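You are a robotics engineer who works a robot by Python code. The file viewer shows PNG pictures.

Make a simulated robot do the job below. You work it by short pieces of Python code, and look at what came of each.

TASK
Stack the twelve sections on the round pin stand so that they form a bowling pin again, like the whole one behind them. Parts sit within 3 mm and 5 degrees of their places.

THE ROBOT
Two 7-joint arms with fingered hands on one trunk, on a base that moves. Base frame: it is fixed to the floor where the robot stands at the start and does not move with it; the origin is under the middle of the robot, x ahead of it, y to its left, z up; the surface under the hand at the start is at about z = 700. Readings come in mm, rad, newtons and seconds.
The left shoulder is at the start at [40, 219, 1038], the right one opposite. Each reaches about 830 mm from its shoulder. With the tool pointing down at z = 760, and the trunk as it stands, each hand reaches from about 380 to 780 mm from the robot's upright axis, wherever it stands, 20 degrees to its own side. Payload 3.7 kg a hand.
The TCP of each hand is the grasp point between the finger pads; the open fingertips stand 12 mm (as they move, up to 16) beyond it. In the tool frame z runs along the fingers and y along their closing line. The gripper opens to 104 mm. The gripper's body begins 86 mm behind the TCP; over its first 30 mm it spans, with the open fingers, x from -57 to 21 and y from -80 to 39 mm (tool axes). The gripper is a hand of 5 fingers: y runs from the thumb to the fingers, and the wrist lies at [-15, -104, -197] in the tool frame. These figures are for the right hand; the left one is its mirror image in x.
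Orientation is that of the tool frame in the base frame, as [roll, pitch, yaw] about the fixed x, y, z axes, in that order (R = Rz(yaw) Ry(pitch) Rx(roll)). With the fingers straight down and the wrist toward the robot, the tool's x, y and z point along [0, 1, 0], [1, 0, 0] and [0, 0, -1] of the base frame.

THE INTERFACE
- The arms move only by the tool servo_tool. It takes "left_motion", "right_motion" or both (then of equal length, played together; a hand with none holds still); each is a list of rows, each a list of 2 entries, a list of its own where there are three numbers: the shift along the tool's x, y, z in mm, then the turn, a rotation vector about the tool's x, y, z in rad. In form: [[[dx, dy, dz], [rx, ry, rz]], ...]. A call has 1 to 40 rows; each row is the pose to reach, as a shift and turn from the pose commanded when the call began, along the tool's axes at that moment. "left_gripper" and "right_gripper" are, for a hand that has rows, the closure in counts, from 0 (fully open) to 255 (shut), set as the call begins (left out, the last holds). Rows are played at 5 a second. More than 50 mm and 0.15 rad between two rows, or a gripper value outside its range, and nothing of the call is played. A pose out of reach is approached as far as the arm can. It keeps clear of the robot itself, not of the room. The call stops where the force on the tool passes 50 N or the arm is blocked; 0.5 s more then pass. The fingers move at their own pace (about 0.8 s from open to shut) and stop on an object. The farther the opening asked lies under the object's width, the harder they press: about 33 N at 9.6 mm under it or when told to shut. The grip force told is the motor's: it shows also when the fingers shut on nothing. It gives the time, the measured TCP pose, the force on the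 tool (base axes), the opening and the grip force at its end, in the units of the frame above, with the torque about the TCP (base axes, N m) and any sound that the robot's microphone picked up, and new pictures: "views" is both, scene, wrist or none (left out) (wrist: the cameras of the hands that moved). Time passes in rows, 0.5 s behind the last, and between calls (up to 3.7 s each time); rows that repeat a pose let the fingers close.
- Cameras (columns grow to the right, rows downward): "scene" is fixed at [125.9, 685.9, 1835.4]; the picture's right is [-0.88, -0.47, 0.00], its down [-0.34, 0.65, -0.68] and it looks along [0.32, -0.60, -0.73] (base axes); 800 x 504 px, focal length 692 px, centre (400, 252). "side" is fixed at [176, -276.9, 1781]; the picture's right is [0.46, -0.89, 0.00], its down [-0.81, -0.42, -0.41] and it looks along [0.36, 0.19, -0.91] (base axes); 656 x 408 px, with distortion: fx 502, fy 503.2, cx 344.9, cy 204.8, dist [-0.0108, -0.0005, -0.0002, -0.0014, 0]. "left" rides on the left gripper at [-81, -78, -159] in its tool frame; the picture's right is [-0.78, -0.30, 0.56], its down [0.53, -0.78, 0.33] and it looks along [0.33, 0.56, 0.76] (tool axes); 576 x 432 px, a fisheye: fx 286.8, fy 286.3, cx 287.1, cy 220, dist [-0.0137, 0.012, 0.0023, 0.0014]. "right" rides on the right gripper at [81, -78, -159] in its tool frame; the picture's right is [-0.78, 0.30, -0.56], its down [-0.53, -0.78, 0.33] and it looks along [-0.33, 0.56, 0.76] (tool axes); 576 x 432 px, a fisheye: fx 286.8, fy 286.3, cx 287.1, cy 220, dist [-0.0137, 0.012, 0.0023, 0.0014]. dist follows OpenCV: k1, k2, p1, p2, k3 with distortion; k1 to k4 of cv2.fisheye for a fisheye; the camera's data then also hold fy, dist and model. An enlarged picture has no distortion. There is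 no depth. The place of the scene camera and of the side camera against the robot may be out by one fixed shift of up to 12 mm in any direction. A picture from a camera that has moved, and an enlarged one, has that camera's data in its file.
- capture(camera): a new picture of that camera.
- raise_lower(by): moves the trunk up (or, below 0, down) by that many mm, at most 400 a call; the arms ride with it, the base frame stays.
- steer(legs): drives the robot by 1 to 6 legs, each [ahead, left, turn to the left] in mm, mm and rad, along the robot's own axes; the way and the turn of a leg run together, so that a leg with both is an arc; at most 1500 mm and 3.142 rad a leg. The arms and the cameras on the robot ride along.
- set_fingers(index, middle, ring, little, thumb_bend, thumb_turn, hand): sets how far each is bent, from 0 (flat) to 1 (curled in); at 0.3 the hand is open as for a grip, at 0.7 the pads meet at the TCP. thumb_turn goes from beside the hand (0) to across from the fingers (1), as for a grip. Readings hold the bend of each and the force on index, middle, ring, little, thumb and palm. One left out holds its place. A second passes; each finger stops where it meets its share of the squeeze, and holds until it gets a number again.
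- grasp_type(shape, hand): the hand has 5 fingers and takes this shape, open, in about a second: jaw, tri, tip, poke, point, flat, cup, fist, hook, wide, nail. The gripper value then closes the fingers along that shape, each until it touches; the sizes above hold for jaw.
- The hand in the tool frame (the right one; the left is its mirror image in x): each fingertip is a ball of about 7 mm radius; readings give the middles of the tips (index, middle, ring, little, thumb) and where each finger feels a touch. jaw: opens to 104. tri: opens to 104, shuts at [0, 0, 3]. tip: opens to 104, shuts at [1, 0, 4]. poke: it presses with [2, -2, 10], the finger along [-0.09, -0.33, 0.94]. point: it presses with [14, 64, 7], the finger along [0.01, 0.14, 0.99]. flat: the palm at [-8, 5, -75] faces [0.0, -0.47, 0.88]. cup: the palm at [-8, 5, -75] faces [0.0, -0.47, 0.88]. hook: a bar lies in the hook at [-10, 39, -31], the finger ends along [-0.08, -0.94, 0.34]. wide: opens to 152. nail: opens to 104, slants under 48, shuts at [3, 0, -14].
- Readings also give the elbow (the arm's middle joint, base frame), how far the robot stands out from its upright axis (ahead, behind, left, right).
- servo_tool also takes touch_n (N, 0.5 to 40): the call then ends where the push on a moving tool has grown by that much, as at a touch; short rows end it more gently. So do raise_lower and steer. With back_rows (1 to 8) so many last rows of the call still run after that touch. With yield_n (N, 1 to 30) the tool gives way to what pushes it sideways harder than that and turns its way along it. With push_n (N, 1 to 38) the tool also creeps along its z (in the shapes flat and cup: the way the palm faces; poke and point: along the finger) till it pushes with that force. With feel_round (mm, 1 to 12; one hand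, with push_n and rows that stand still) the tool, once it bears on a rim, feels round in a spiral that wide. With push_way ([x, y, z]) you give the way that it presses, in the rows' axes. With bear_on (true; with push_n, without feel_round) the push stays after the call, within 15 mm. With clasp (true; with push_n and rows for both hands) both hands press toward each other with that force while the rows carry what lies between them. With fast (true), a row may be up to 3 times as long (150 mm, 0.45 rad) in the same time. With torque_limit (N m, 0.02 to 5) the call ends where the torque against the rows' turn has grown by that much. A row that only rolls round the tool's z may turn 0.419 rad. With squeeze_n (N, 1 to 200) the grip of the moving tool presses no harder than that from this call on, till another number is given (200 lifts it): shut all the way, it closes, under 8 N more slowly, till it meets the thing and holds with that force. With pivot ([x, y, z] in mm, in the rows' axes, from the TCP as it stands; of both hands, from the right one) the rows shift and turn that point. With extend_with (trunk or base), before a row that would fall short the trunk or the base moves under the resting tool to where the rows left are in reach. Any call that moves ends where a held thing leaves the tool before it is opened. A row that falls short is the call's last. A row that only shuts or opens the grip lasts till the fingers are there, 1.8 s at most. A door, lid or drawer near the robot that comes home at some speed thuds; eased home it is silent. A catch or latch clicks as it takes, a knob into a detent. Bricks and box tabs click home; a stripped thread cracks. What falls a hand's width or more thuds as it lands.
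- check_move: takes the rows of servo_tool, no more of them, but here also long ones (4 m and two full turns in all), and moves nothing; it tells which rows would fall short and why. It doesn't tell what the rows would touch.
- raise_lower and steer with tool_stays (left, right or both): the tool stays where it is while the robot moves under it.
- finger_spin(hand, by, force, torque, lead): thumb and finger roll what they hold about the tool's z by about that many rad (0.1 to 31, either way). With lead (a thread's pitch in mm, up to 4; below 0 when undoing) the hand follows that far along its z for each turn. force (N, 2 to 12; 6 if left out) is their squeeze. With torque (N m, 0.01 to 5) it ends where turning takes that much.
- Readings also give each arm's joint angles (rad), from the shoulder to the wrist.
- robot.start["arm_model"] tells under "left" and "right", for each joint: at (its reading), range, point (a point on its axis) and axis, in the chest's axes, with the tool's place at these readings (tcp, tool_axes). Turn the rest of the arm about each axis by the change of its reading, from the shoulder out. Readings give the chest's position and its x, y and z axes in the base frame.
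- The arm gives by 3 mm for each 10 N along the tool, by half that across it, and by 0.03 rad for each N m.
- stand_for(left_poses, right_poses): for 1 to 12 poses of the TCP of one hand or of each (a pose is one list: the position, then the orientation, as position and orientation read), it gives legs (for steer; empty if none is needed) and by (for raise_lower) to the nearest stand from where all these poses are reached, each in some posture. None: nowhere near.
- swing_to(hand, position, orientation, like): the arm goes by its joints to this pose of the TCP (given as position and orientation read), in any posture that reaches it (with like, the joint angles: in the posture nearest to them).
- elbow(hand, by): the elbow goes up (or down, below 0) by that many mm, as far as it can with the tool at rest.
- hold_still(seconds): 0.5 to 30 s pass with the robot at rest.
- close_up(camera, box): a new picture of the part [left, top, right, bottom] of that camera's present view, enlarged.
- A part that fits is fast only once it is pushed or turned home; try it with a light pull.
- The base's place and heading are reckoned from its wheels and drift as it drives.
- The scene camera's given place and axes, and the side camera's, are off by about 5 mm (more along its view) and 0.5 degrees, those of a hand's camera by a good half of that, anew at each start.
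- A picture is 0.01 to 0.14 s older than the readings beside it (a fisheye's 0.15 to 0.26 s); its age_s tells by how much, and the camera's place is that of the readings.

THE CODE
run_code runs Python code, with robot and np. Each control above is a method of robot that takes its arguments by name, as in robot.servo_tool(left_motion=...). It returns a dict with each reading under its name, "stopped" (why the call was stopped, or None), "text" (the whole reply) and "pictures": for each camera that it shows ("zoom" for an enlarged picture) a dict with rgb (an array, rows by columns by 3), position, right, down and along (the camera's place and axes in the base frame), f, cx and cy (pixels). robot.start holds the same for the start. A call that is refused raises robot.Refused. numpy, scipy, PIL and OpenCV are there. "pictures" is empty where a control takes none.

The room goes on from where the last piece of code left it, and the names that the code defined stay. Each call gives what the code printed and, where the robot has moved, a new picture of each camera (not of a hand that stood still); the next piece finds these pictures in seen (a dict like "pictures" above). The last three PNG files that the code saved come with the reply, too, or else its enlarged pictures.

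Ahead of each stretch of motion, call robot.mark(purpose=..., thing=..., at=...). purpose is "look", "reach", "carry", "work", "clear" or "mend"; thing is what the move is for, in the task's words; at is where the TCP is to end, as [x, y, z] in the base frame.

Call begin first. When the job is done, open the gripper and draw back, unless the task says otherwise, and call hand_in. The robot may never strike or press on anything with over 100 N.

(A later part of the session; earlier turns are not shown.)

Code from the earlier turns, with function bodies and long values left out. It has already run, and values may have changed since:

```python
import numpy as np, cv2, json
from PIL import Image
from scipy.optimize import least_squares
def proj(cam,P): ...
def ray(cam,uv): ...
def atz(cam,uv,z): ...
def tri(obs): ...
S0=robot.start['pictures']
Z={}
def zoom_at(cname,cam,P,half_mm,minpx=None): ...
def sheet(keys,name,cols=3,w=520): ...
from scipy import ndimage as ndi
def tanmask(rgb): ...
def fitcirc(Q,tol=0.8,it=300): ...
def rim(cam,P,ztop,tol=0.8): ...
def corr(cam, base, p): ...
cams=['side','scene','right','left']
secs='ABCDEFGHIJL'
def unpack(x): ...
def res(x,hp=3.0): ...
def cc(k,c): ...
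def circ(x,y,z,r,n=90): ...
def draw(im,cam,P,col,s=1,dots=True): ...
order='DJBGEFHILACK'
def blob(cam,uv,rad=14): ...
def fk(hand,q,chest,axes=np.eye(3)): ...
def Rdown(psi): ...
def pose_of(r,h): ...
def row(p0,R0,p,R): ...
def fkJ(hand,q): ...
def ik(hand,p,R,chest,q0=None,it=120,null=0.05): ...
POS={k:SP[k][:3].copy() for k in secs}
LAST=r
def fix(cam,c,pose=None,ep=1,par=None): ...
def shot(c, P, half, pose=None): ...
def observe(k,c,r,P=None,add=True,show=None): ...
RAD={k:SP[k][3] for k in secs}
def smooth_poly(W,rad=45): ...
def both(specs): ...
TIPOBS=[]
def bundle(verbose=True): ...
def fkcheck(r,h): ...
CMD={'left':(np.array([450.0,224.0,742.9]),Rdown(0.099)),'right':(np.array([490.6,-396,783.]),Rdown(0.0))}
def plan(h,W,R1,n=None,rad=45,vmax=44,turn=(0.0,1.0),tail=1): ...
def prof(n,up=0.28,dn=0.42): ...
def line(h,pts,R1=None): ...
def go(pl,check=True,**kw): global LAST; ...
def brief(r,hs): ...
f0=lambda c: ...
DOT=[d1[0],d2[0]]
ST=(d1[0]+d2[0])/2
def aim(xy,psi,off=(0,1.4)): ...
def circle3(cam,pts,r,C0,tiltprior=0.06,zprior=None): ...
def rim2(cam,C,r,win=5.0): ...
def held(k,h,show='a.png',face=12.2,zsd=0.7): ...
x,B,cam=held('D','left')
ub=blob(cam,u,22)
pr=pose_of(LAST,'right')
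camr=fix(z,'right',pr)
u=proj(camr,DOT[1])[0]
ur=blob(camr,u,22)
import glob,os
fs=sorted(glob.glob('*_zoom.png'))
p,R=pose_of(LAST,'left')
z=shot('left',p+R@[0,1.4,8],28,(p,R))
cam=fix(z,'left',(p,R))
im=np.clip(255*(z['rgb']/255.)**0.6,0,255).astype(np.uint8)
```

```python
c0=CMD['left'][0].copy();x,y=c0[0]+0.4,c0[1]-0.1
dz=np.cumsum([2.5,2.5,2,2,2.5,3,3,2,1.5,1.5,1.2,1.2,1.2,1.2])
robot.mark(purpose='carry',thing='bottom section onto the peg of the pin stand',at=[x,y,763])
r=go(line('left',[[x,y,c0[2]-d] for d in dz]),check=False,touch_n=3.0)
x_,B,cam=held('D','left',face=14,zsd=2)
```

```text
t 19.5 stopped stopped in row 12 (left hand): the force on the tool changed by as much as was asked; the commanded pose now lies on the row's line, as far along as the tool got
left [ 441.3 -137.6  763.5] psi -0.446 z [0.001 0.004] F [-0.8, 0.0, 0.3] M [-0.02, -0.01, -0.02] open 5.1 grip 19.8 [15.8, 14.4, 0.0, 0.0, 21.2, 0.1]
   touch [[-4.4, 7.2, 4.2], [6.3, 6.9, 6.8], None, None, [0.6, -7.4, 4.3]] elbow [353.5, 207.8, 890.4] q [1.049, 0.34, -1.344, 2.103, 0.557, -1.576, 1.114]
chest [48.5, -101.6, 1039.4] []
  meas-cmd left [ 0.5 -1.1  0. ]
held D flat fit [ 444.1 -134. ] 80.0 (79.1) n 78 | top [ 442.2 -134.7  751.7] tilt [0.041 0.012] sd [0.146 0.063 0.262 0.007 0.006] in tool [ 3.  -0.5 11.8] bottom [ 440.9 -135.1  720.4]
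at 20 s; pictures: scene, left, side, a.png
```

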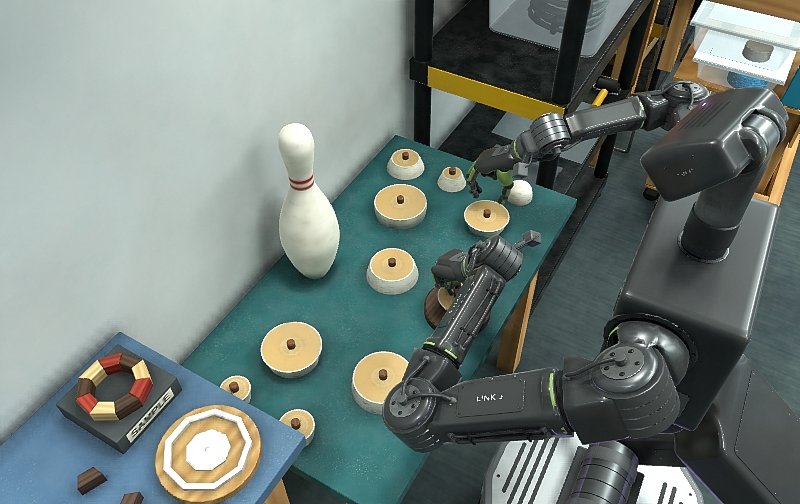

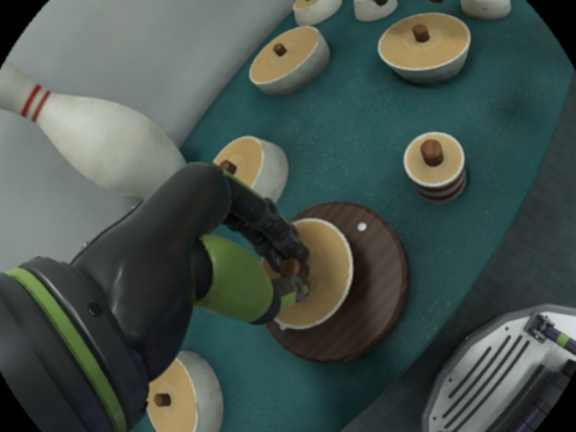

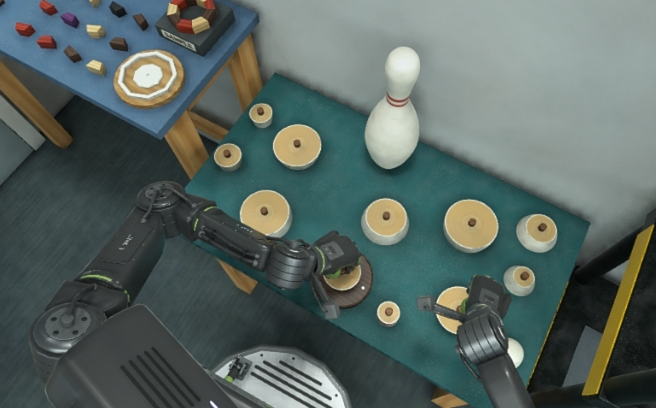

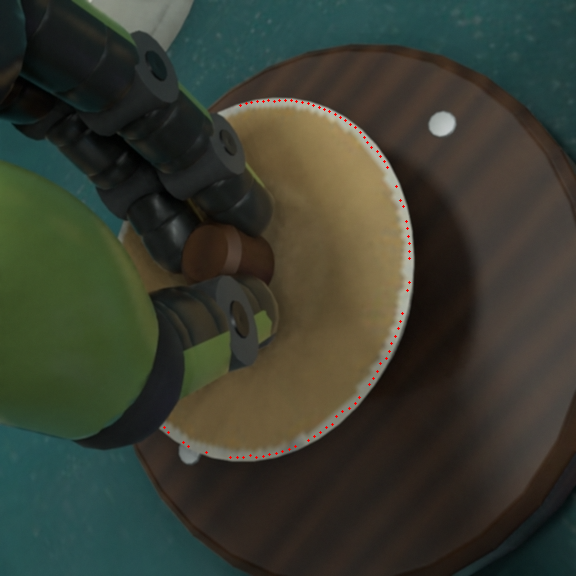

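```python
p,R=pose_of(LAST,'left')
for i in range(3):
    c=robot.capture(camera='left')['pictures']['left'];print((R.T@(c['position']-p)).round(2),(R.T@c['along']).round(4),(R.T@c['right']).round(4))
print({k:v for k,v in cam.items() if k!='rgb'})
c=seen['left'];print('seen',(R.T@(c['position']-p)).round(2),(R.T@c['along']).round(4))
for half in(50,61.5,75):
    C0=p+R@[0,1.4,13];z=shot('left',C0,half,(p,R));cm=fix(z,'left',(p,R));o=rim2(cm,C0,RAD['D']);print(half,z['f'],z['cx'],z['cy'],z['rgb'].shape,o[0].round(1),round(2*o[1],1),len(o[2]),(R.T@(z['position']-p)).round(2))
cm=fix(c,'left',(p,R));o=rim2(cm,C0,RAD['D']);print('raw',o[0].round(1),round(2*o[1],1),len(o[2]))
```

```text
[ -78.99  -79.75 -158.87] [0.3343 0.5551 0.7616] [-0.775  -0.2979  0.5573]
[ -78.99  -79.75 -158.87] [0.3343 0.5551 0.7616] [-0.775  -0.2979  0.5573]
[ -78.99  -79.75 -158.87] [0.3343 0.5551 0.7616] [-0.775  -0.2979  0.5573]
{'position': array([ 335.46827258, -172.3952744 ,  920.69891118]), 'right': array([-0.60095896, -0.56895873, -0.56127496]), 'down': array([-0.46761009,  0.81984939, -0.33045179]), 'along': array([ 0.64815287,  0.06395066, -0.75878744]), 'f': 895.9, 'cx': 202.4, 'cy': 101.9, 'age_s': 0.219}
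seen [ -78.99  -79.75 -158.87] [0.3343 0.5551 0.7616]
50 1089.9 216.8 84.3 (576, 576, 3) [ 443.6 -134.2] 79.8 60 [ -78.99  -79.75 -158.87]
61.5 870.9 228.1 117.5 (576, 576, 3) [ 443.5 -134.2] 79.5 81 [ -78.99  -79.75 -158.87]
75 697.1 236.6 141.3 (576, 576, 3) [ 443.5 -134.2] 79.4 86 [ -78.99  -79.75 -158.87]
raw [ 444.1 -134.2] 78.9 89
at 20 s; pictures: 173_zoom.png, 175_zoom.png, 177_zoom.png
```

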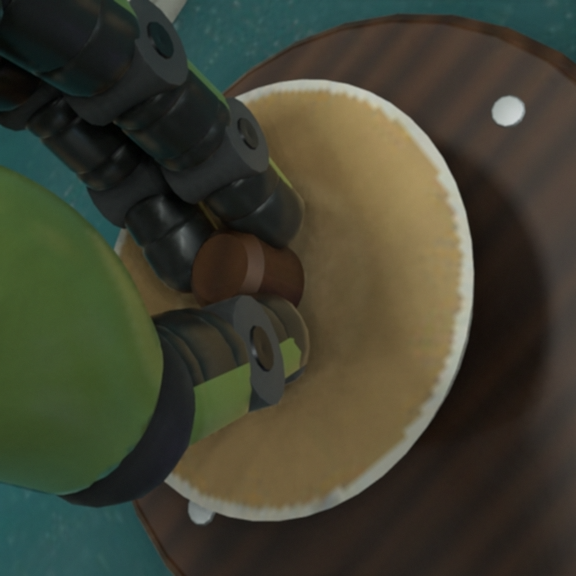

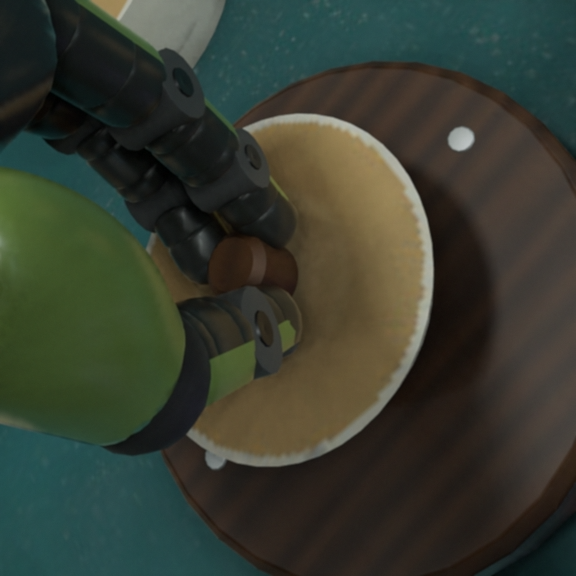

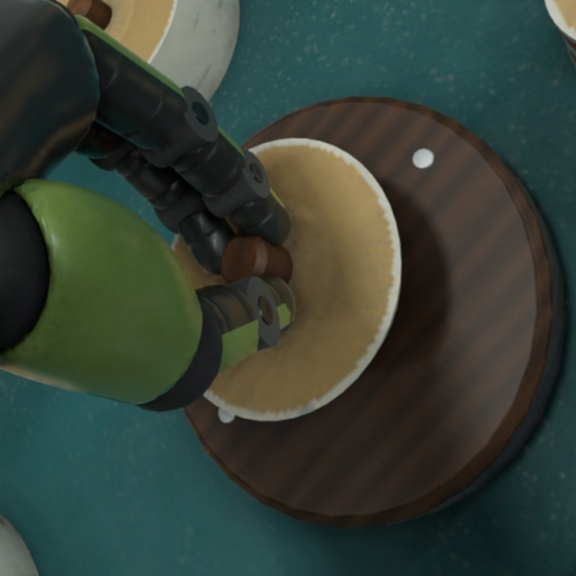

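```python
def mount(h):
    p,R=pose_of(robot.start,h);c=S0[h]
    return R.T@(c['position']-p), R.T@np.c_[c['right'],c['down'],c['along']]
for h in('left','right'):print(h,mount(h)[0].round(2),mount(h)[1].round(4).T)
p,R=pose_of(LAST,'left')
for k in 'LJE':
    z=shot('left',POS[k],RAD[k]+14,(p,R));cm=fix(z,'left',(p,R))
    o=rim2(cm,POS[k],RAD[k]);print(k,o[0].round(1),round(2*o[1],1),len(o[2]))
z=shot('left',ST,85,(p,R));cm=fix(z,'left',(p,R));u=proj(cm,DOT[1]-[0,0,3])[0];ub=blob(cm,u,22);print('dot',atz(cm,ub,720))
pr=pose_of(LAST,'right');z=shot('right',ST+[0,0,20],60,pr);camr=fix(z,'right',pr);print((pr[1].T@(z['position']-pr[0])).round(2));Image.fromarray(z['rgb']).save('a.png')
z=shot('scene',ST+[0,0,20],80);Image.fromarray(z['rgb']).save('b.png')
z=shot('side',ST+[0,0,20],80);Image.fromarray(z['rgb']).save('c.png')
```

```text
left [ -81.48  -77.53 -159.5 ] [[-0.7764 -0.2951  0.5569]
 [ 0.5346 -0.7762  0.334 ]
 [ 0.3337  0.5571  0.7605]]
right [  82.03  -77.35 -159.26] [[-0.777   0.2945 -0.5563]
 [-0.5332 -0.7774  0.3334]
 [-0.3343  0.5558  0.7612]]
L [ 414.  -259.2] 45.3 75
J [ 487.  -389.2] 99.0 139
E [489.9  88.4] 110.0 86
dot [[ 439.79325303 -187.32277739  720.        ]]
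[  79.8   -77.08 -158.06]
at 20 s; pictures: a.png, b.png, c.png
```

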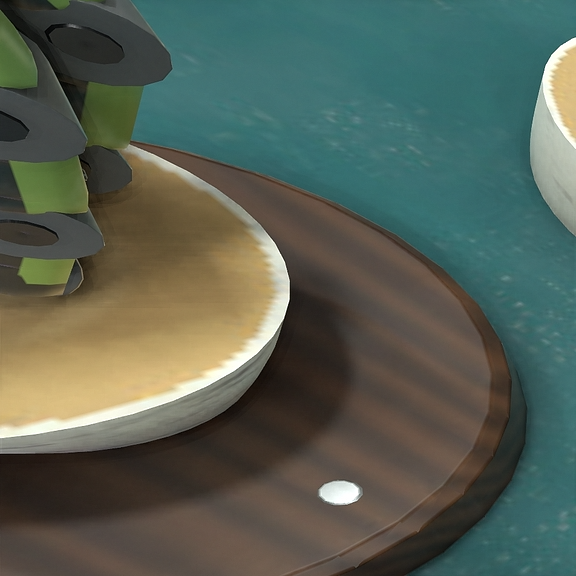

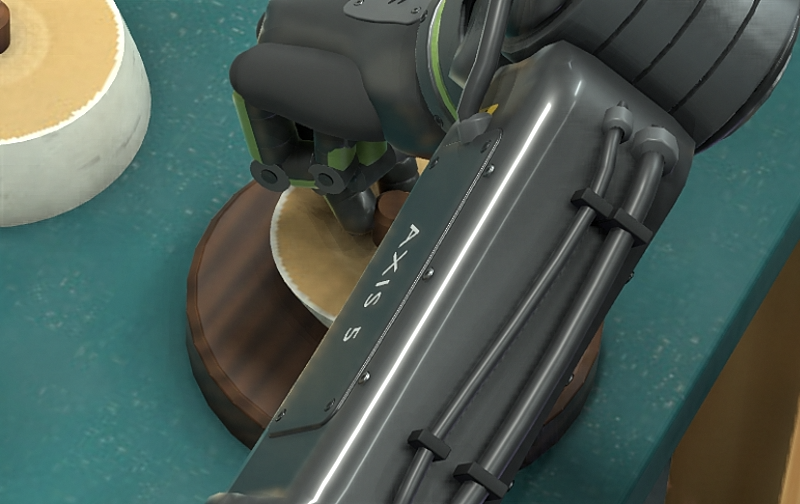

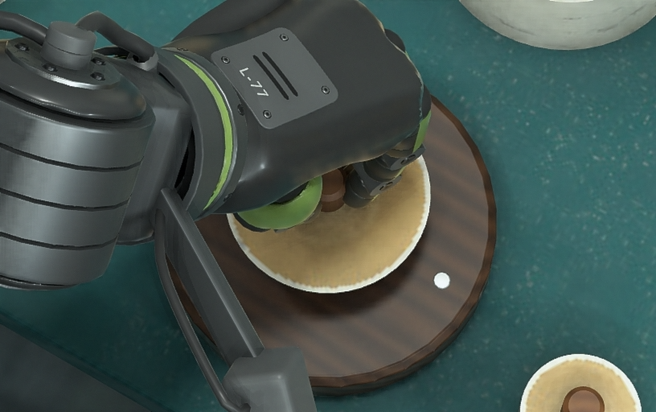

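```python
MNT={}
for h,z,(p,R),T,uv in TIPOBS[::3]:
    c=fix(z,h,(p,R));MNT[h]=(R.T@(c['position']-p),R.T@np.c_[c['right'],c['down'],c['along']])
def rel(z,h,pose=None):
    p,R=pose or CMD[h];c=dict(z);c['position']=p+R@MNT[h][0];A=R@MNT[h][1]
    c['right'],c['down'],c['along']=A[:,0],A[:,1],A[:,2];return c
def locate(k,h,C0=None,show=None,tilt=0.004,zsd=3,win=6):
    C0=POS[k] if C0 is None else np.array(C0,float);p,R=CMD[h]
    z=shot(h,C0,RAD[k]+15,(p,R));cam=rel(z,h)
    o=rim2(cam,C0,RAD[k],win)
    if o is None:
        print(k,'no rim')
        if show:Image.fromarray(z['rgb']).save(show)
        return None
    x,sd=circle3(cam,o[2],RAD[k],np.r_[o[0],C0[2]],tiltprior=tilt,zprior=(C0[2],zsd))
    print(k,h,'at',x[:3].round(1),'tilt',x[3:].round(3),'sd',sd[:3].round(2),'| flat',o[0].round(1),round(2*(o[1]-RAD[k]),1),'n',len(o[2]),'| in tool',(R.T@(x[:3]-p)).round(1),'| camdata-cmd',(fix(z,h,(p,R))['position']-cam['position']).round(1))
    if show:
        im=z['rgb'].copy()
        for u in o[2]:cv2.circle(im,(int(u[0]),int(u[1])),1,(255,0,0),-1)
        Image.fromarray(im).save(show)
    return x
def heldpos(k,h,show=None):
    p,R=CMD[h];return locate(k,h,p+R@[0,1.4,12.2],show,tilt=0.03,zsd=1.5)
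def wait(pl,n=1,end=0):
    for h,p in pl.items():
        p['rows']=[[[0,0,0],[0,0,0]]]*n+p['rows']+[p['rows'][-1]]*end
        p['P']=np.vstack([[CMD[h][0]]]*n+[p['P']]+[p['P'][-1:]]*end);p['R']=[CMD[h][1]]*n+p['R']+[p['R'][-1]]*end
    return pl
xD=heldpos('D','left');STK={'left':xD[:3].copy()}
xJ=locate('J','right')
c=CMD['left'][0];tb=aim(POS['B'],0.0);tj=aim([488.3,-391],0.0)
pl=wait(both({'left':dict(W=[[c[0],c[1],812],[tb[0],tb[1],812],[tb[0],tb[1],772]],R1=Rdown(0.0),rad=45,turn=(0.08,0.92)),
         'right':dict(W=[[tj[0],tj[1],770],[tj[0],tj[1],752]],R1=Rdown(0.0),rad=8)}))
print(len(pl['left']['rows']))
robot.mark(purpose='reach',thing='third section (left hand lets go of the first) and second section (right hand)',at=[tb[0],tb[1],772])
r=go(pl,left_gripper=160,right_gripper=170)
xJ=locate('J','right',show='a.png');xB=locate('B','left',show='b.png')
```

```text
D left at [ 441.8 -136.9  751.1] tilt [0.038 0.012] sd [0.15 0.06 0.24] | flat [ 442.1 -136.8] -0.2 n 74 | in tool [ 0.1  1.  12.4] | camdata-cmd [0.7 0.8 0.5]
J right at [ 488.7 -388.9  729. ] tilt [ 0.001 -0.003] sd [0.09 0.08 0.23] | flat [ 487.9 -388. ] -1.1 n 110 | in tool [ 7.1 -1.9 54. ] | camdata-cmd [-0.5 -5.1  1.4]
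15
t 24.4 stopped None
left [674.4 110.2 773.9] psi 0.004 z [0.002 0.009] F [-0.4, 0.5, 0.5] M [-0.04, 0.01, 0.02] open 40.6 grip 0.2 [0.0, 0.0, 0.0, 0.1, 0.0, 0.1]
   touch None elbow [332.5, 292.5, 936.0] q [1.136, 0.637, -1.094, 1.443, 0.77, -1.227, 0.735]
right [ 484.8 -393.5  754.4] psi 0.004 z [-0.003  0.003] F [0.2, 0.4, 0.1] M [0.03, 0.03, -0.03] open 34.5 grip 0.0 [0.0, 0.0, 0.0, 0.1, 0.0, 0.0]
   touch None elbow [175.1, -618.5, 970.9] q [0.817, 1.276, -1.04, 2.187, -2.379, 1.129, -2.147]
chest [50.6, -100.9, 1037.8] []
  meas-cmd left [-1.4  1.2  1.9]
  meas-cmd right [-2.1 -2.5  2.4]
J right at [ 488.1 -389.8  728.7] tilt [-0.003 -0.005] sd [0.1  0.08 0.23] | flat [ 487.  -388.6] -1.4 n 95 | in tool [ 1.2  1.2 23.3] | camdata-cmd [-0.3 -2.5  3.4]
B left at [678.3 108.1 729.8] tilt [0.    0.006] sd [0.07 0.06 0.17] | flat [677.1 106.8] -1.8 n 103 | in tool [-0.9  2.5 42.2] | camdata-cmd [-1.6 -0.2  1.5]
at 24 s; pictures: scene, right, left, side, a.png, b.png
```

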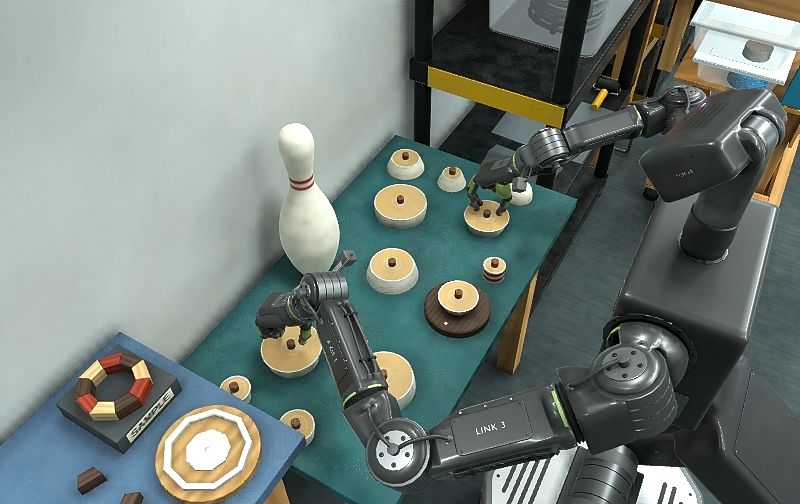

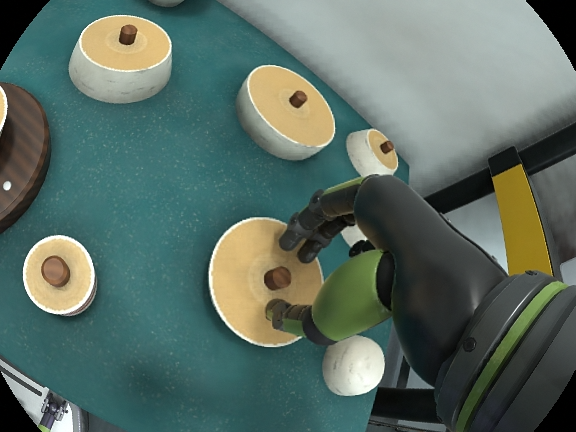

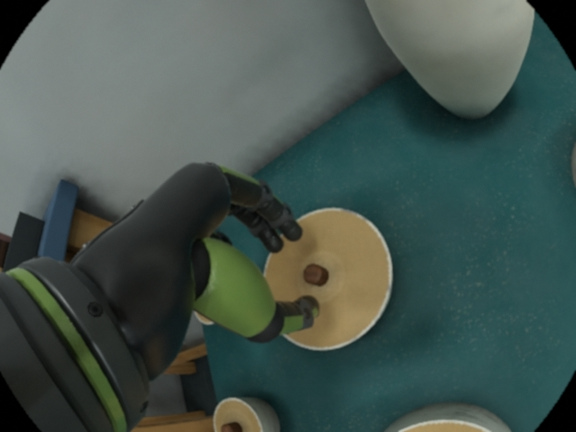

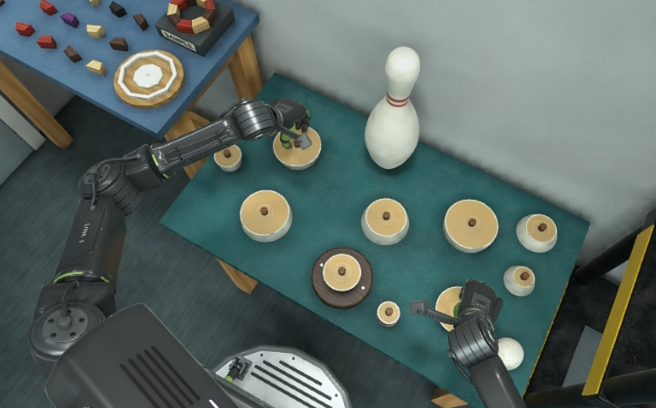

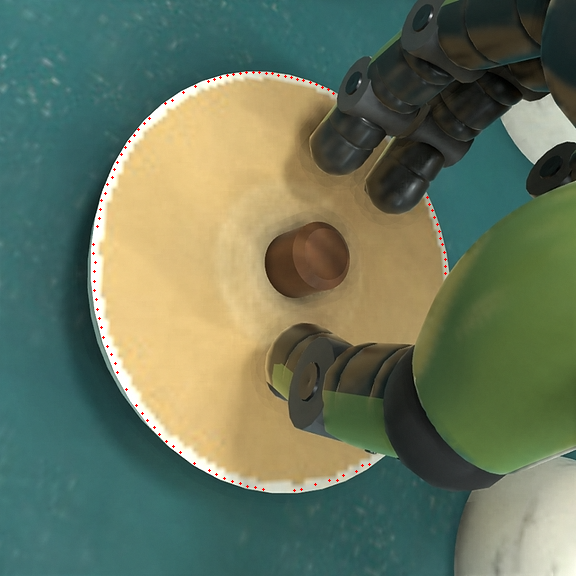

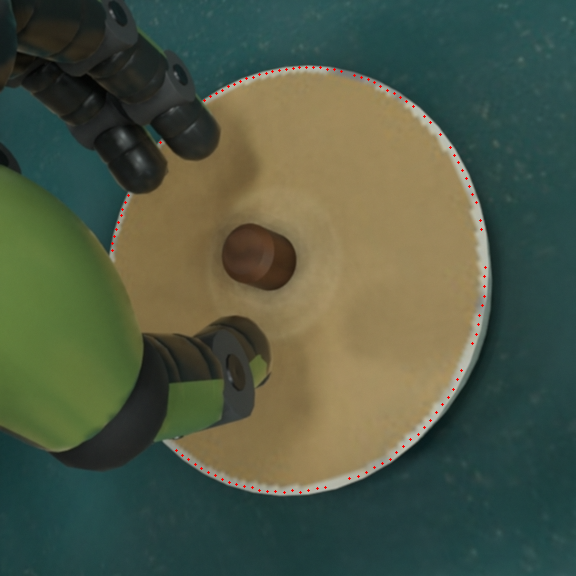

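```python
def rim3(cam,C,r,win=5.0):
    rgb=cam['rgb'];H,W=rgb.shape[:2]
    G=cv2.GaussianBlur(rgb.astype(np.float32),(0,0),0.8);cc_=np.array(C[:2],float);rr=r
    for it,w in enumerate((win,2.5)):
        a=np.linspace(0,2*np.pi,160,endpoint=False);rs=np.arange(rr-w-4.5,rr+w+1,0.1);pts=[]
        for t in a:
            u=proj(cam,np.c_[cc_[0]+rs*np.cos(t),cc_[1]+rs*np.sin(t),np.full(len(rs),C[2])])
            if u.min()<1 or u[:,0].max()>W-2 or u[:,1].max()>H-2:continue
            c=np.stack([ndi.map_coordinates(G[...,j],[u[:,1],u[:,0]],order=1) for j in range(3)],1)
            tan=(c[:,0]>c[:,1]*1.07)&(c[:,1]>c[:,2]*1.15)&(c[:,0]>70)
            v=c[:,2];cand=None
            for i in range(22,len(v)-8):
                if v[i]==v[max(0,i-8):i+9].max() and tan[i-22:i-16].all() and v[i]>v[i-20]*1.3 and c[i,0]<v[i]*1.2:cand=i;break
            if cand is None:continue
            g=ndi.gaussian_filter1d(c[:,0],1.0,order=1)[cand:cand+26]
            j=g.argmin()
            # first clear fall after the white ring
            loc=[m for m in range(1,len(g)-1) if g[m]<=g[m-1] and g[m]<=g[m+1] and g[m]<min(-1.5,0.25*g[j])]
            if loc:pts.append(u[cand+loc[0]])
        pts=np.array(pts)
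        if len(pts)<15:return None
        Q=atz(cam,pts,C[2])[:,:2];cc_,rr,inl=fitcirc(Q,0.5 if it==0 else 0.3)
    return cc_,rr,pts[inl]
RO={}
for k in secs:
    vals=[]
    for c in cams:
        if (k,c) not in Z:continue
        cm=fix(Z[(k,c)],c,pose_of(robot.start,c) if c in('left','right') else None,0)
        o=rim3(cm,POS[k],RAD[k]+1,3)
        if o is not None:vals.append((c,round(2*o[1],2),len(o[2])))
    print(k,round(2*RAD[k],1),vals)
    RO[k]=np.average([v[1] for v in vals],weights=[v[2] for v in vals])/2
def locate(k,h,C0=None,show=None,tilt=0.004,zsd=3,win=6):
    C0=POS[k] if C0 is None else np.array(C0,float);p,R=CMD[h]
    z=shot(h,C0,RO[k]+15,(p,R));cam=rel(z,h)
    o=rim3(cam,C0,RO[k],win)
    if o is None:
        print(k,'no rim')
        if show:Image.fromarray(z['rgb']).save(show)
        return None
    x,sd=circle3(cam,o[2],RO[k],np.r_[o[0],C0[2]],tiltprior=tilt,zprior=(C0[2],zsd))
    print(k,h,'at',x[:3].round(1),'tilt',x[3:].round(3),'sd',sd[:3].round(2),'| flat',o[0].round(1),round(2*(o[1]-RO[k]),1),'n',len(o[2]),'| in tool',(R.T@(x[:3]-p)).round(1),'| camdata-cmd',(fix(z,h,(p,R))['position']-cam['position']).round(1))
    if show:
        im=z['rgb'].copy()
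        for u in o[2]:cv2.circle(im,(int(u[0]),int(u[1])),1,(255,0,0),-1)
        Image.fromarray(im).save(show)
    return x
xJ=locate('J','right',show='a.png');xB=locate('B','left',show='b.png')
def fixedview(k,C0,show=None):
    out=[]
    for c in('side','scene'):
        z=shot(c,np.array(C0,float),RO[k]+25);cm=fix(z,c);o=rim3(cm,np.array(C0,float),RO[k],5)
        if o is None:print(c,'no rim');continue
        out.append((cm,o))
    if len(out)==2:
        P,e=tri([(cm,proj(cm,np.r_[o[0],C0[2]])[0]) for cm,o in out]);print(k,'fixed cams:',P.round(1),[(o[0].round(1),round(2*(o[1]-RO[k]),1),len(o[2])) for cm,o in out]);return P
    for cm,o in out:print(k,o[0].round(1),round(2*(o[1]-RO[k]),1),len(o[2]))
fixedview('D',[441.8,-137,751])
```

```text
A 55.3 [('side', np.float64(57.15), 124), ('scene', np.float64(56.95), 82), ('right', np.float64(57.16), 47), ('left', np.float64(57.32), 121)]
B 114.8 [('side', np.float64(116.55), 121), ('scene', np.float64(116.38), 138), ('right', np.float64(116.64), 139), ('left', np.float64(116.88), 149)]
C 62.7 [('side', np.float64(64.54), 102), ('scene', np.float64(64.36), 55), ('right', np.float64(64.59), 88), ('left', np.float64(64.6), 141)]
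D 79.1 [('side', np.float64(80.77), 102), ('left', np.float64(80.9), 117)]
E 110.2 [('side', np.float64(111.81), 94), ('right', np.float64(111.95), 134), ('left', np.float64(112.18), 141)]
F 91.6 [('side', np.float64(93.21), 74), ('right', np.float64(93.18), 137), ('left', np.float64(93.64), 126)]
G 118.4 [('side', np.float64(119.91), 101), ('scene', np.float64(120.0), 148), ('right', np.float64(119.87), 126), ('left', np.float64(120.81), 45)]
H 67.6 [('side', np.float64(69.06), 86), ('scene', np.float64(69.15), 120)]
I 45.7 [('side', np.float64(46.92), 55), ('scene', np.float64(47.05), 108)]
J 99.9 [('side', np.float64(101.42), 75), ('scene', np.float64(101.39), 118), ('right', np.float64(101.27), 102)]
L 45.6 [('scene', np.float64(46.99), 118), ('right', np.float64(46.98), 89)]
J right at [ 488.3 -390.   728.2] tilt [-0.003  0.001] sd [0.08 0.08 0.2 ] | flat [ 487.  -388.6] -1.6 n 84 | in tool [ 1.   1.4 23.8] | camdata-cmd [-0.3 -2.5  3.4]
B left at [678.5 108.2 729.5] tilt [0.001 0.006] sd [0.06 0.06 0.16] | flat [677.2 106.9] -2.0 n 99 | in tool [-0.8  2.7 42.5] | camdata-cmd [-1.6 -0.2  1.5]
D fixed cams: [ 441.9 -136.7  750.7] [(array([ 441.8, -136.8]), np.float64(-0.2), 101), (array([ 441.9, -136.5]), np.float64(-0.2), 129)]
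at 24 s; pictures: a.png, b.png
```

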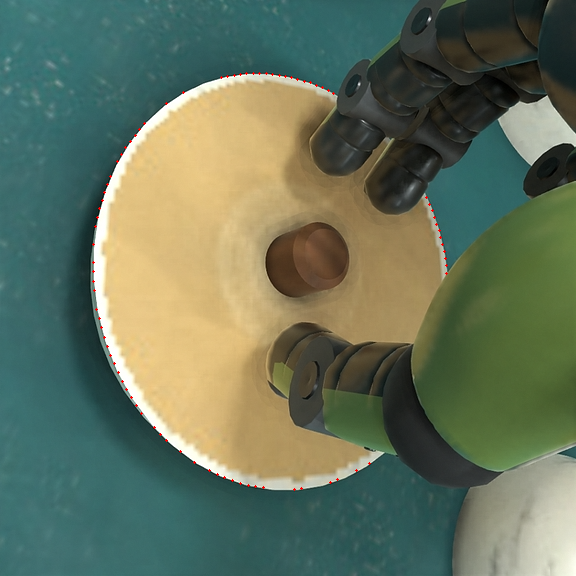

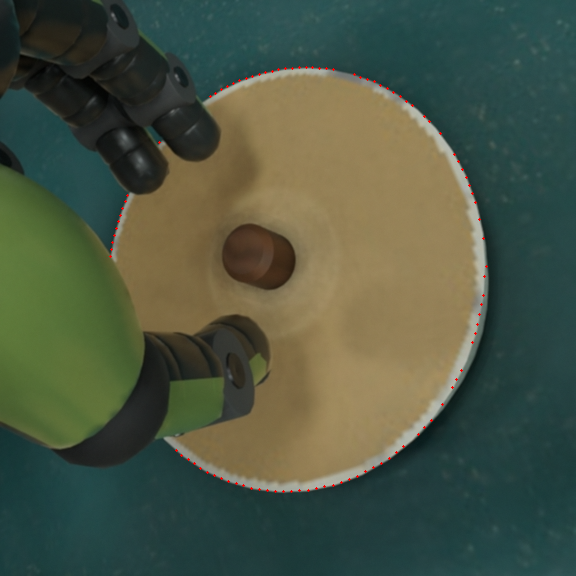

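```python
t=aim(xJ,0.0)
robot.mark(purpose='reach',thing='second section, by its peg',at=[t[0],t[1],742])
r=go(line('right',[[t[0],t[1],z] for z in(749,745.5,743.2,742,741,740,739,738)]),check=False,touch_n=1.5)
print(CMD['right'][0])
xJ=locate('J','right',C0=xJ[:3],show='a.png')
```

```text
t 26.7 stopped stopped in row 8 (right hand): the force on the tool changed by as much as was asked; the commanded pose now lies on the row's line, as far along as the tool got
right [ 486.6 -390.3  742.5] psi 0.004 z [-0.005  0.003] F [0.8, -0.4, 1.1] M [0.0, 0.03, -0.02] open 34.3 grip 0.1 [0.0, 0.1, 0.0, 0.1, 1.1, 0.0]
   touch [None, None, None, None, [3.0, -29.7, 11.3]] elbow [178.6, -618.6, 965.3] q [0.792, 1.265, -1.054, 2.176, -2.417, 1.11, -2.131]
chest [50.6, -100.8, 1037.8] []
  meas-cmd right [-0.3 -0.3  0. ]
[ 486.93066323 -390.0309972   742.5       ]
J right at [ 489.7 -390.7  730.6] tilt [-0.003  0.001] sd [0.08 0.08 0.18] | flat [ 490.9 -391.9] 1.5 n 67 | in tool [-0.6  2.8 11.9] | camdata-cmd [-1.4 -2.1 -0.4]
at 27 s; pictures: scene, right, side, a.png
```

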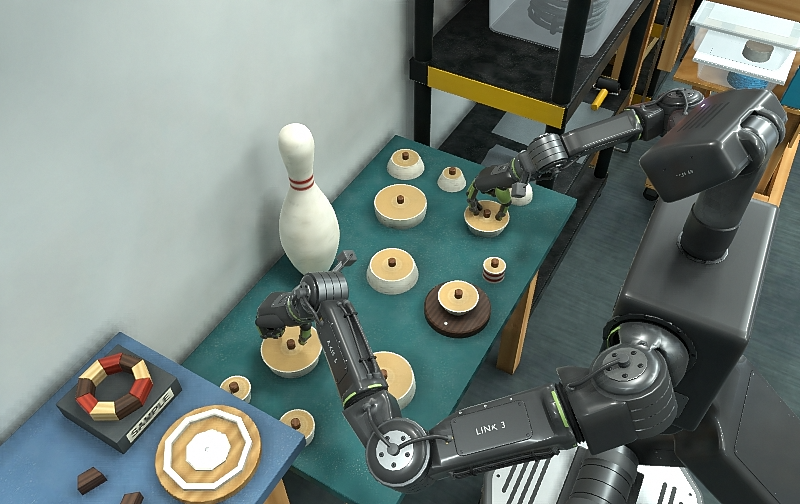

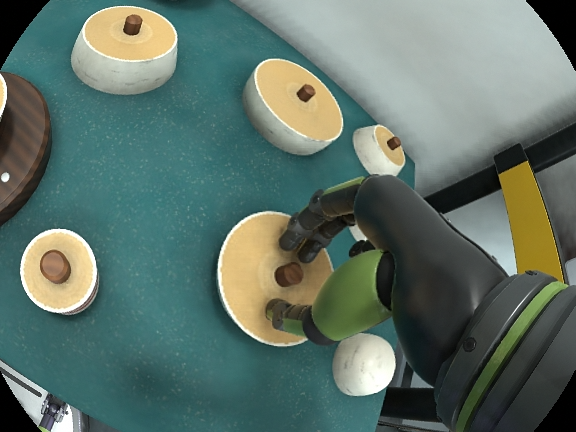

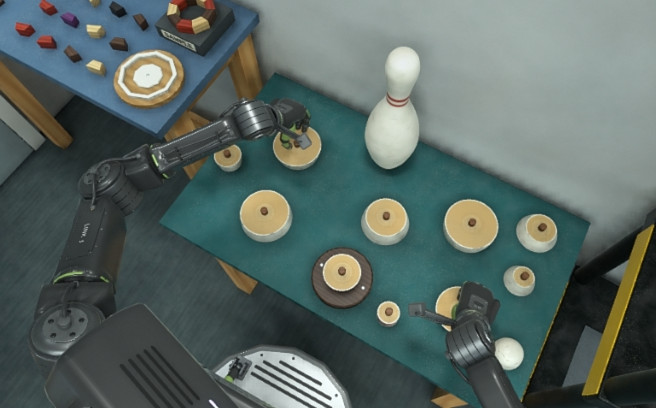

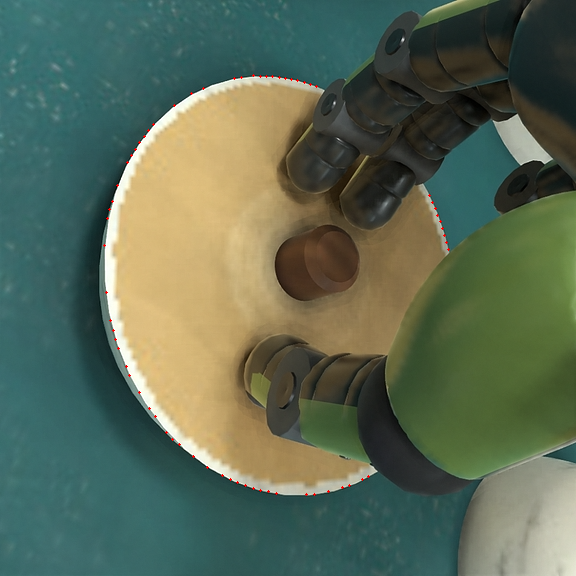

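```python
PSI={'left':-0.45,'right':0.45}
def grip(h,shift=(0,0,0),sq=20):
    c=CMD[h][0]+shift
    r=go(line(h,[c,c]),check=False,squeeze_n=sq,**{h+'_gripper':255})
    f=r[h+'_finger forces'];assert f[4]>5 and f[0]+f[1]>5 and r[h+'_opening']>2.5,'grip'
def carry(h,top,what,via=None,clear=22,n=None):
    c=CMD[h][0];t=aim(top,PSI[h]);zh=top[2]+14+7+43.5
    W=via(c,t,zh) if via else [[c[0],c[1],zh+clear],[t[0],t[1],zh+clear]]
    pl={h:plan(h,W+[[t[0],t[1],zh]],Rdown(PSI[h]),rad=45,turn=(0.08,0.92),n=n)}
    print('rows',len(pl[h]['rows']))
    robot.mark(purpose='carry',thing=what,at=[t[0],t[1],top[2]+43.5])
    return go(pl)
grip('right',[1.0,-0.4,0.2])
TOP=np.array([441.9,-136.7,750.7])
carry('right',TOP,'second section onto the stack')
xh=heldpos('J','right','a.png')
xt=locate('D','right',C0=TOP,show='b.png')
fixedview('J',xh[:3])
```

```text
t 27.5 stopped None
right [ 485.8 -391.5  743.3] psi 0.004 z [-0.005  0.003] F [-1.3, 0.0, 2.2] M [0.0, 0.04, 0.0] open 18.5 grip 0.1 [0.0, 0.0, 0.0, 0.0, 1.8, 0.0]
   touch [None, None, None, None, [2.8, -20.7, 13.2]] elbow [178.6, -618.6, 965.3] q [0.794, 1.264, -1.054, 2.173, -2.414, 1.11, -2.135]
chest [50.4, -100.7, 1037.8] []
  meas-cmd right [-2.1 -1.1  0.6]
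Traceback (most recent call last):
  File "code30", line 14, in <module>
    grip('right',[1.0,-0.4,0.2])
    ~~~~^^^^^^^^^^^^^^^^^^^^^^^^
  File "code30", line 6, in grip
    f=r[h+'_finger forces'];assert f[4]>5 and f[0]+f[1]>5 and r[h+'_opening']>2.5,'grip'
                                   ^^^^^^^^^^^^^^^^^^^^^^^^^^^^^^^^^^^^^^^^^^^^^^
AssertionError: grip
at 28 s; pictures: scene, right, side
```

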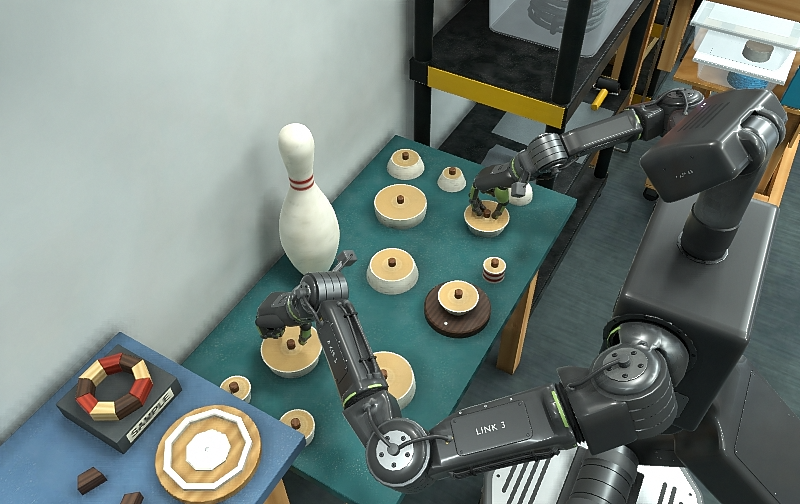

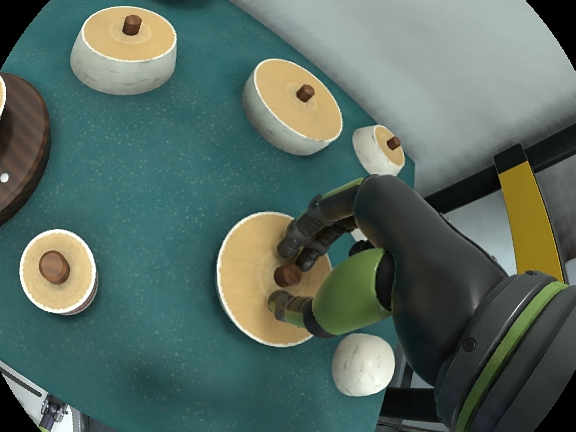

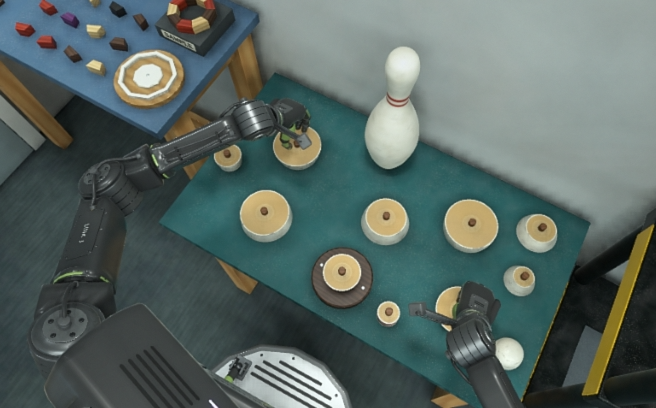

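```python
def grip(h,sq=20):
    c=CMD[h][0]
    r=go(line(h,[c,c]),check=False,squeeze_n=sq,**{h+'_gripper':255})
    f=r[h+'_finger forces'];assert f[4]>5 and f[0]+f[1]>5 and 2.5<r[h+'_opening']<12,'grip'
grip('right')
TOP=np.array([441.9,-136.7,750.7])
carry('right',TOP,'second section onto the stack')
xh=heldpos('J','right','a.png')
xt=locate('D','right',C0=TOP,show='b.png')
fixedview('J',xh[:3])
```

```text
t 28.4 stopped None
right [ 486.  -391.5  743.1] psi 0.004 z [-0.003  0.001] F [-0.19, 0.16, 1.89] M [-0.05, -0.05, 0.01] open 7.1 grip 14.8 [6.1, 9.8, 0.1, 0.0, 13.4, 0.1]
   touch [[4.7, 6.9, 4.6], [-5.3, 8.0, 5.7], None, None, [0.2, -7.5, 4.2]] elbow [178.6, -618.6, 965.3] q [0.792, 1.264, -1.054, 2.175, -2.416, 1.108, -2.133]
chest [50.5, -100.8, 1037.8] []
  meas-cmd right [-1.9 -1.1  0.4]
rows 12
t 31.4 stopped None
right [ 438.7 -140.2  816.1] psi 0.452 z [-0.003  0.007] F [0.1, -0.5, -1.2] M [0.0, 0.01, 0.01] open 4.8 grip 20.1 [0.0, 15.0, 0.1, 0.1, 15.9, 0.1]
   touch [None, [-4.4, 11.2, 4.9], None, None, [-1.3, -4.0, 3.0]] elbow [336.7, -479.6, 921.5] q [1.096, 0.588, -1.18, 2.297, -2.381, 1.593, -2.105]
chest [52.0, -100.2, 1038.7] []
  meas-cmd right [-1.9 -2.9  0.9]
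J right at [ 444.5 -138.8  802.7] tilt [ 0.1  -0.01] sd [1.09 0.07 1.53] | flat [ 444.3 -132.8] -12.1 n 41 | in tool [-3.1  2.8 12.5] | camdata-cmd [-1.7 -4.7  0.1]
D right at [ 443.7 -134.2  749.6] tilt [0. 0.] sd [0.25 0.08 0.79] | flat [ 443.2 -134. ] -0.4 n 40 | in tool [ 1.4  4.1 65.6] | camdata-cmd [-1.7 -4.7  0.1]
J fixed cams: [ 444.1 -140.1  808.4] [(array([ 443.1, -139.5]), np.float64(-5.4), 21), (array([ 448.5, -145.1]), np.float64(6.5), 53)]
at 31 s; pictures: scene, right, side, a.png, b.png
```

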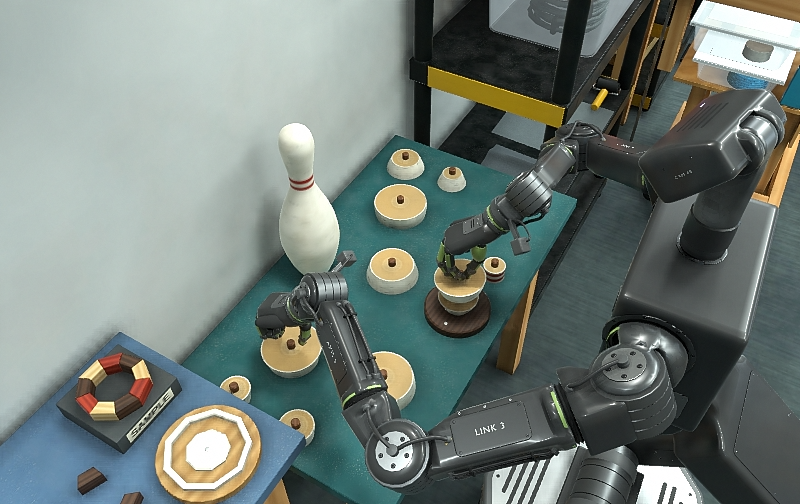

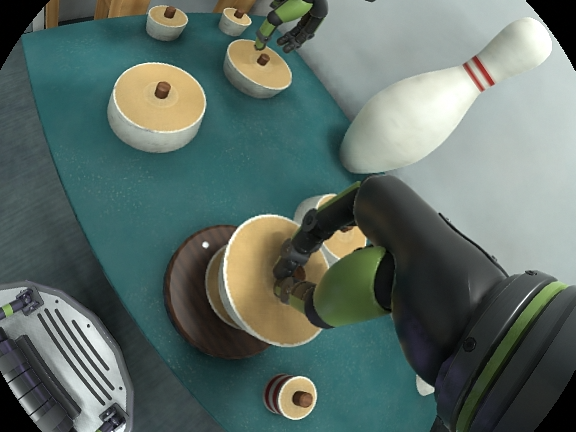

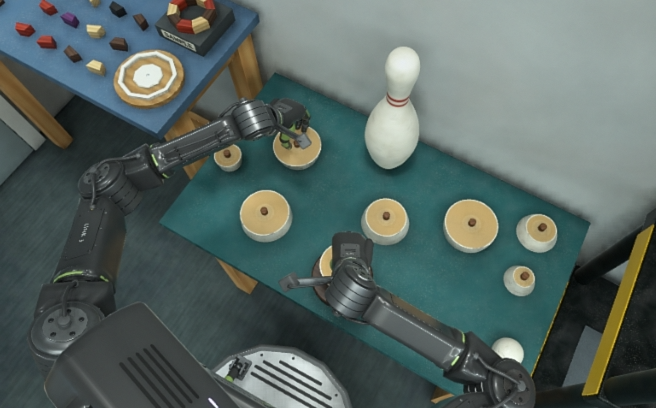

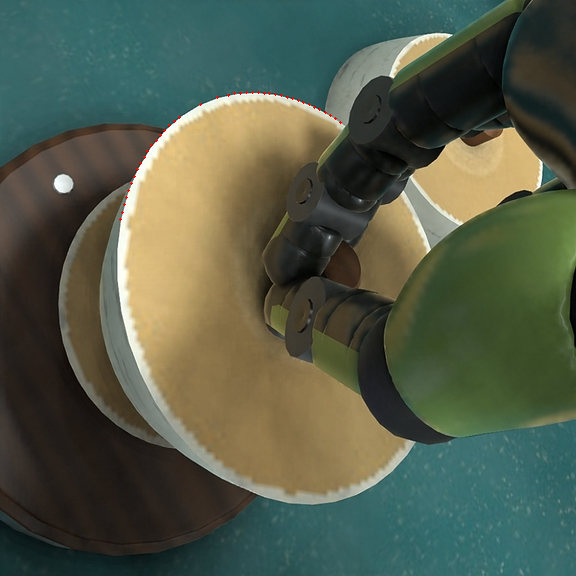

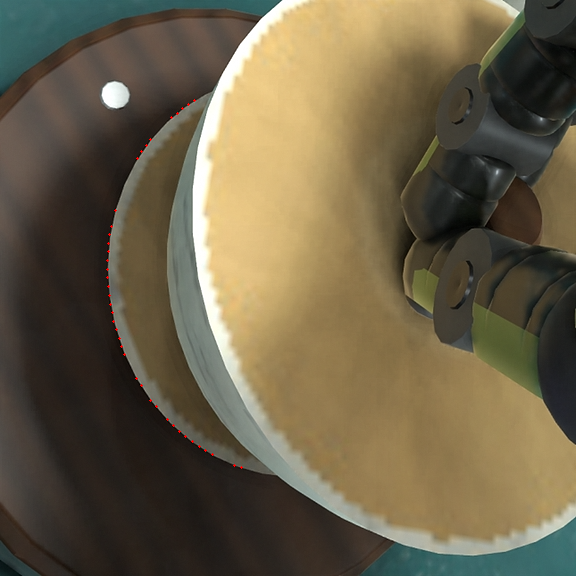

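```python
def basis(n):
    n=np.array([n[0],n[1],1.]);n/=np.linalg.norm(n);e1=np.cross([0,1,0],n);e1/=np.linalg.norm(e1);return e1,np.cross(n,e1),n
def edges(cam,x,r,w):
    rgb=cam['rgb'];H,W=rgb.shape[:2];G=cv2.GaussianBlur(rgb.astype(np.float32),(0,0),0.8)
    e1,e2,n=basis(x[3:5]);rs=np.arange(r-w-4.5,r+w+1,0.1);pts=[]
    for t in np.linspace(0,2*np.pi,160,endpoint=False):
        u=proj(cam,x[:3]+np.outer(rs,np.cos(t)*e1+np.sin(t)*e2))
        if u.min()<1 or u[:,0].max()>W-2 or u[:,1].max()>H-2:continue
        c=np.stack([ndi.map_coordinates(G[...,j],[u[:,1],u[:,0]],order=1) for j in range(3)],1)
        tan=(c[:,0]>c[:,1]*1.07)&(c[:,1]>c[:,2]*1.15)&(c[:,0]>60)
        v=c[:,2];cand=None
        for i in range(22,len(v)-8):
            if v[i]==v[max(0,i-8):i+9].max() and tan[i-22:i-16].all() and v[i]>v[i-20]*1.3 and c[i,0]<v[i]*1.2:cand=i;break
        if cand is None:continue
        g=ndi.gaussian_filter1d(c[:,0],1.0,order=1)[cand:cand+26];j=g.argmin()
        loc=[m for m in range(1,len(g)-1) if g[m]<=g[m-1] and g[m]<=g[m+1] and g[m]<min(-1.5,0.25*g[j])]
        if loc:pts.append(u[cand+loc[0]])
    return np.array(pts)
def fitdisc(cam,x0,r,tiltprior=0.2,zsd=3,wins=(9,4,2)):
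    x=np.array(x0,float);z0=x[2]
    for w in wins:
        pts=edges(cam,x,r,w)
        if len(pts)<12:return None
        d=ray(cam,pts)
        def e(x):
            n=basis(x[3:5])[2];Q=cam['position']+d*(((x[:3]-cam['position'])@n)/(d@n))[:,None]
            return np.linalg.norm(Q-x[:3],axis=1)-r
        f=lambda x:np.r_[e(x)/0.15,x[3:]/tiltprior*2,(x[2]-z0)/zsd*2]
        for fs in(10,1.5):s=least_squares(f,x,loss='cauchy',f_scale=fs);x=s.x
    inl=np.abs(e(x))<0.4
    return x,pts[inl],np.sqrt(np.diag(np.linalg.inv(s.jac.T@s.jac)))*2
def heldpos(k,h,show='a.png',x0=None):
    p,R=CMD[h];C0=p+R@[0,1.4,12.2]
    z=shot(h,C0,RO[k]+20,(p,R));cam=rel(z,h)
    x,pts,sd=fitdisc(cam,np.r_[C0,0,0] if x0 is None else x0,RO[k])
    n=basis(x[3:])[2];B=x[:3]-31.3*n
    print('held',k,'top',x[:3].round(1),'tilt',x[3:].round(3),'sd',sd.round(3),'n',len(pts),'in tool',(R.T@(x[:3]-p)).round(1),'n in tool',(R.T@n).round(3),'bottom',B.round(1))
    if show:
        im=z['rgb'].copy()
        for u in pts:cv2.circle(im,(int(u[0]),int(u[1])),1,(255,0,0),-1)
        e1,e2,n=basis(x[3:]);a=np.linspace(0,6.28,50);rb=RO[order[order.index(k)-1]] if k!='D' else 26
        draw(im,cam,B+rb*(np.outer(np.cos(a),e1)+np.outer(np.sin(a),e2)),(0,0,255))
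        Image.fromarray(im).save(show)
    return x,B
xh,B=heldpos('J','right')
z=shot('scene',xh[:3]-[0,0,20],75);cm=fix(z,'scene');o=fitdisc(cm,xh,RO['J']);print('scene',o[0].round(3),len(o[1]),o[2].round(3));Image.fromarray(z['rgb']).save('b.png')
z=shot('right',CMD['right'][0]+[0,0,-5],28,CMD['right']);Image.fromarray(np.clip(255*(z['rgb']/255.)**0.6,0,255).astype(np.uint8)).save('c.png')
print(LAST['right_fingertips'],LAST['right_bend'])
```

```text
held J top [ 444.9 -138.8  802.2] tilt [ 0.1   -0.008] sd [0.129 0.07  0.217 0.002 0.003] n 74 in tool [-3.2  3.2 13. ] n in tool [-0.05   0.087 -0.995] bottom [ 441.8 -138.5  771.1]
scene [ 4.43749e+02 -1.41888e+02  8.02313e+02  9.40000e-02 -1.10000e-02] 110 [0.31  0.8   1.003 0.002 0.002]
[[7.2, -1.6, 0.4], [-4.1, 15.5, 4.8], [-24.8, -4.7, -63.9], [-36.8, -6.5, -69.6], [1.1, -7.7, 1.8]] [0.73, 0.62, 1.0, 1.0, 0.69, 1.0]
at 31 s; pictures: a.png, b.png, c.png
```

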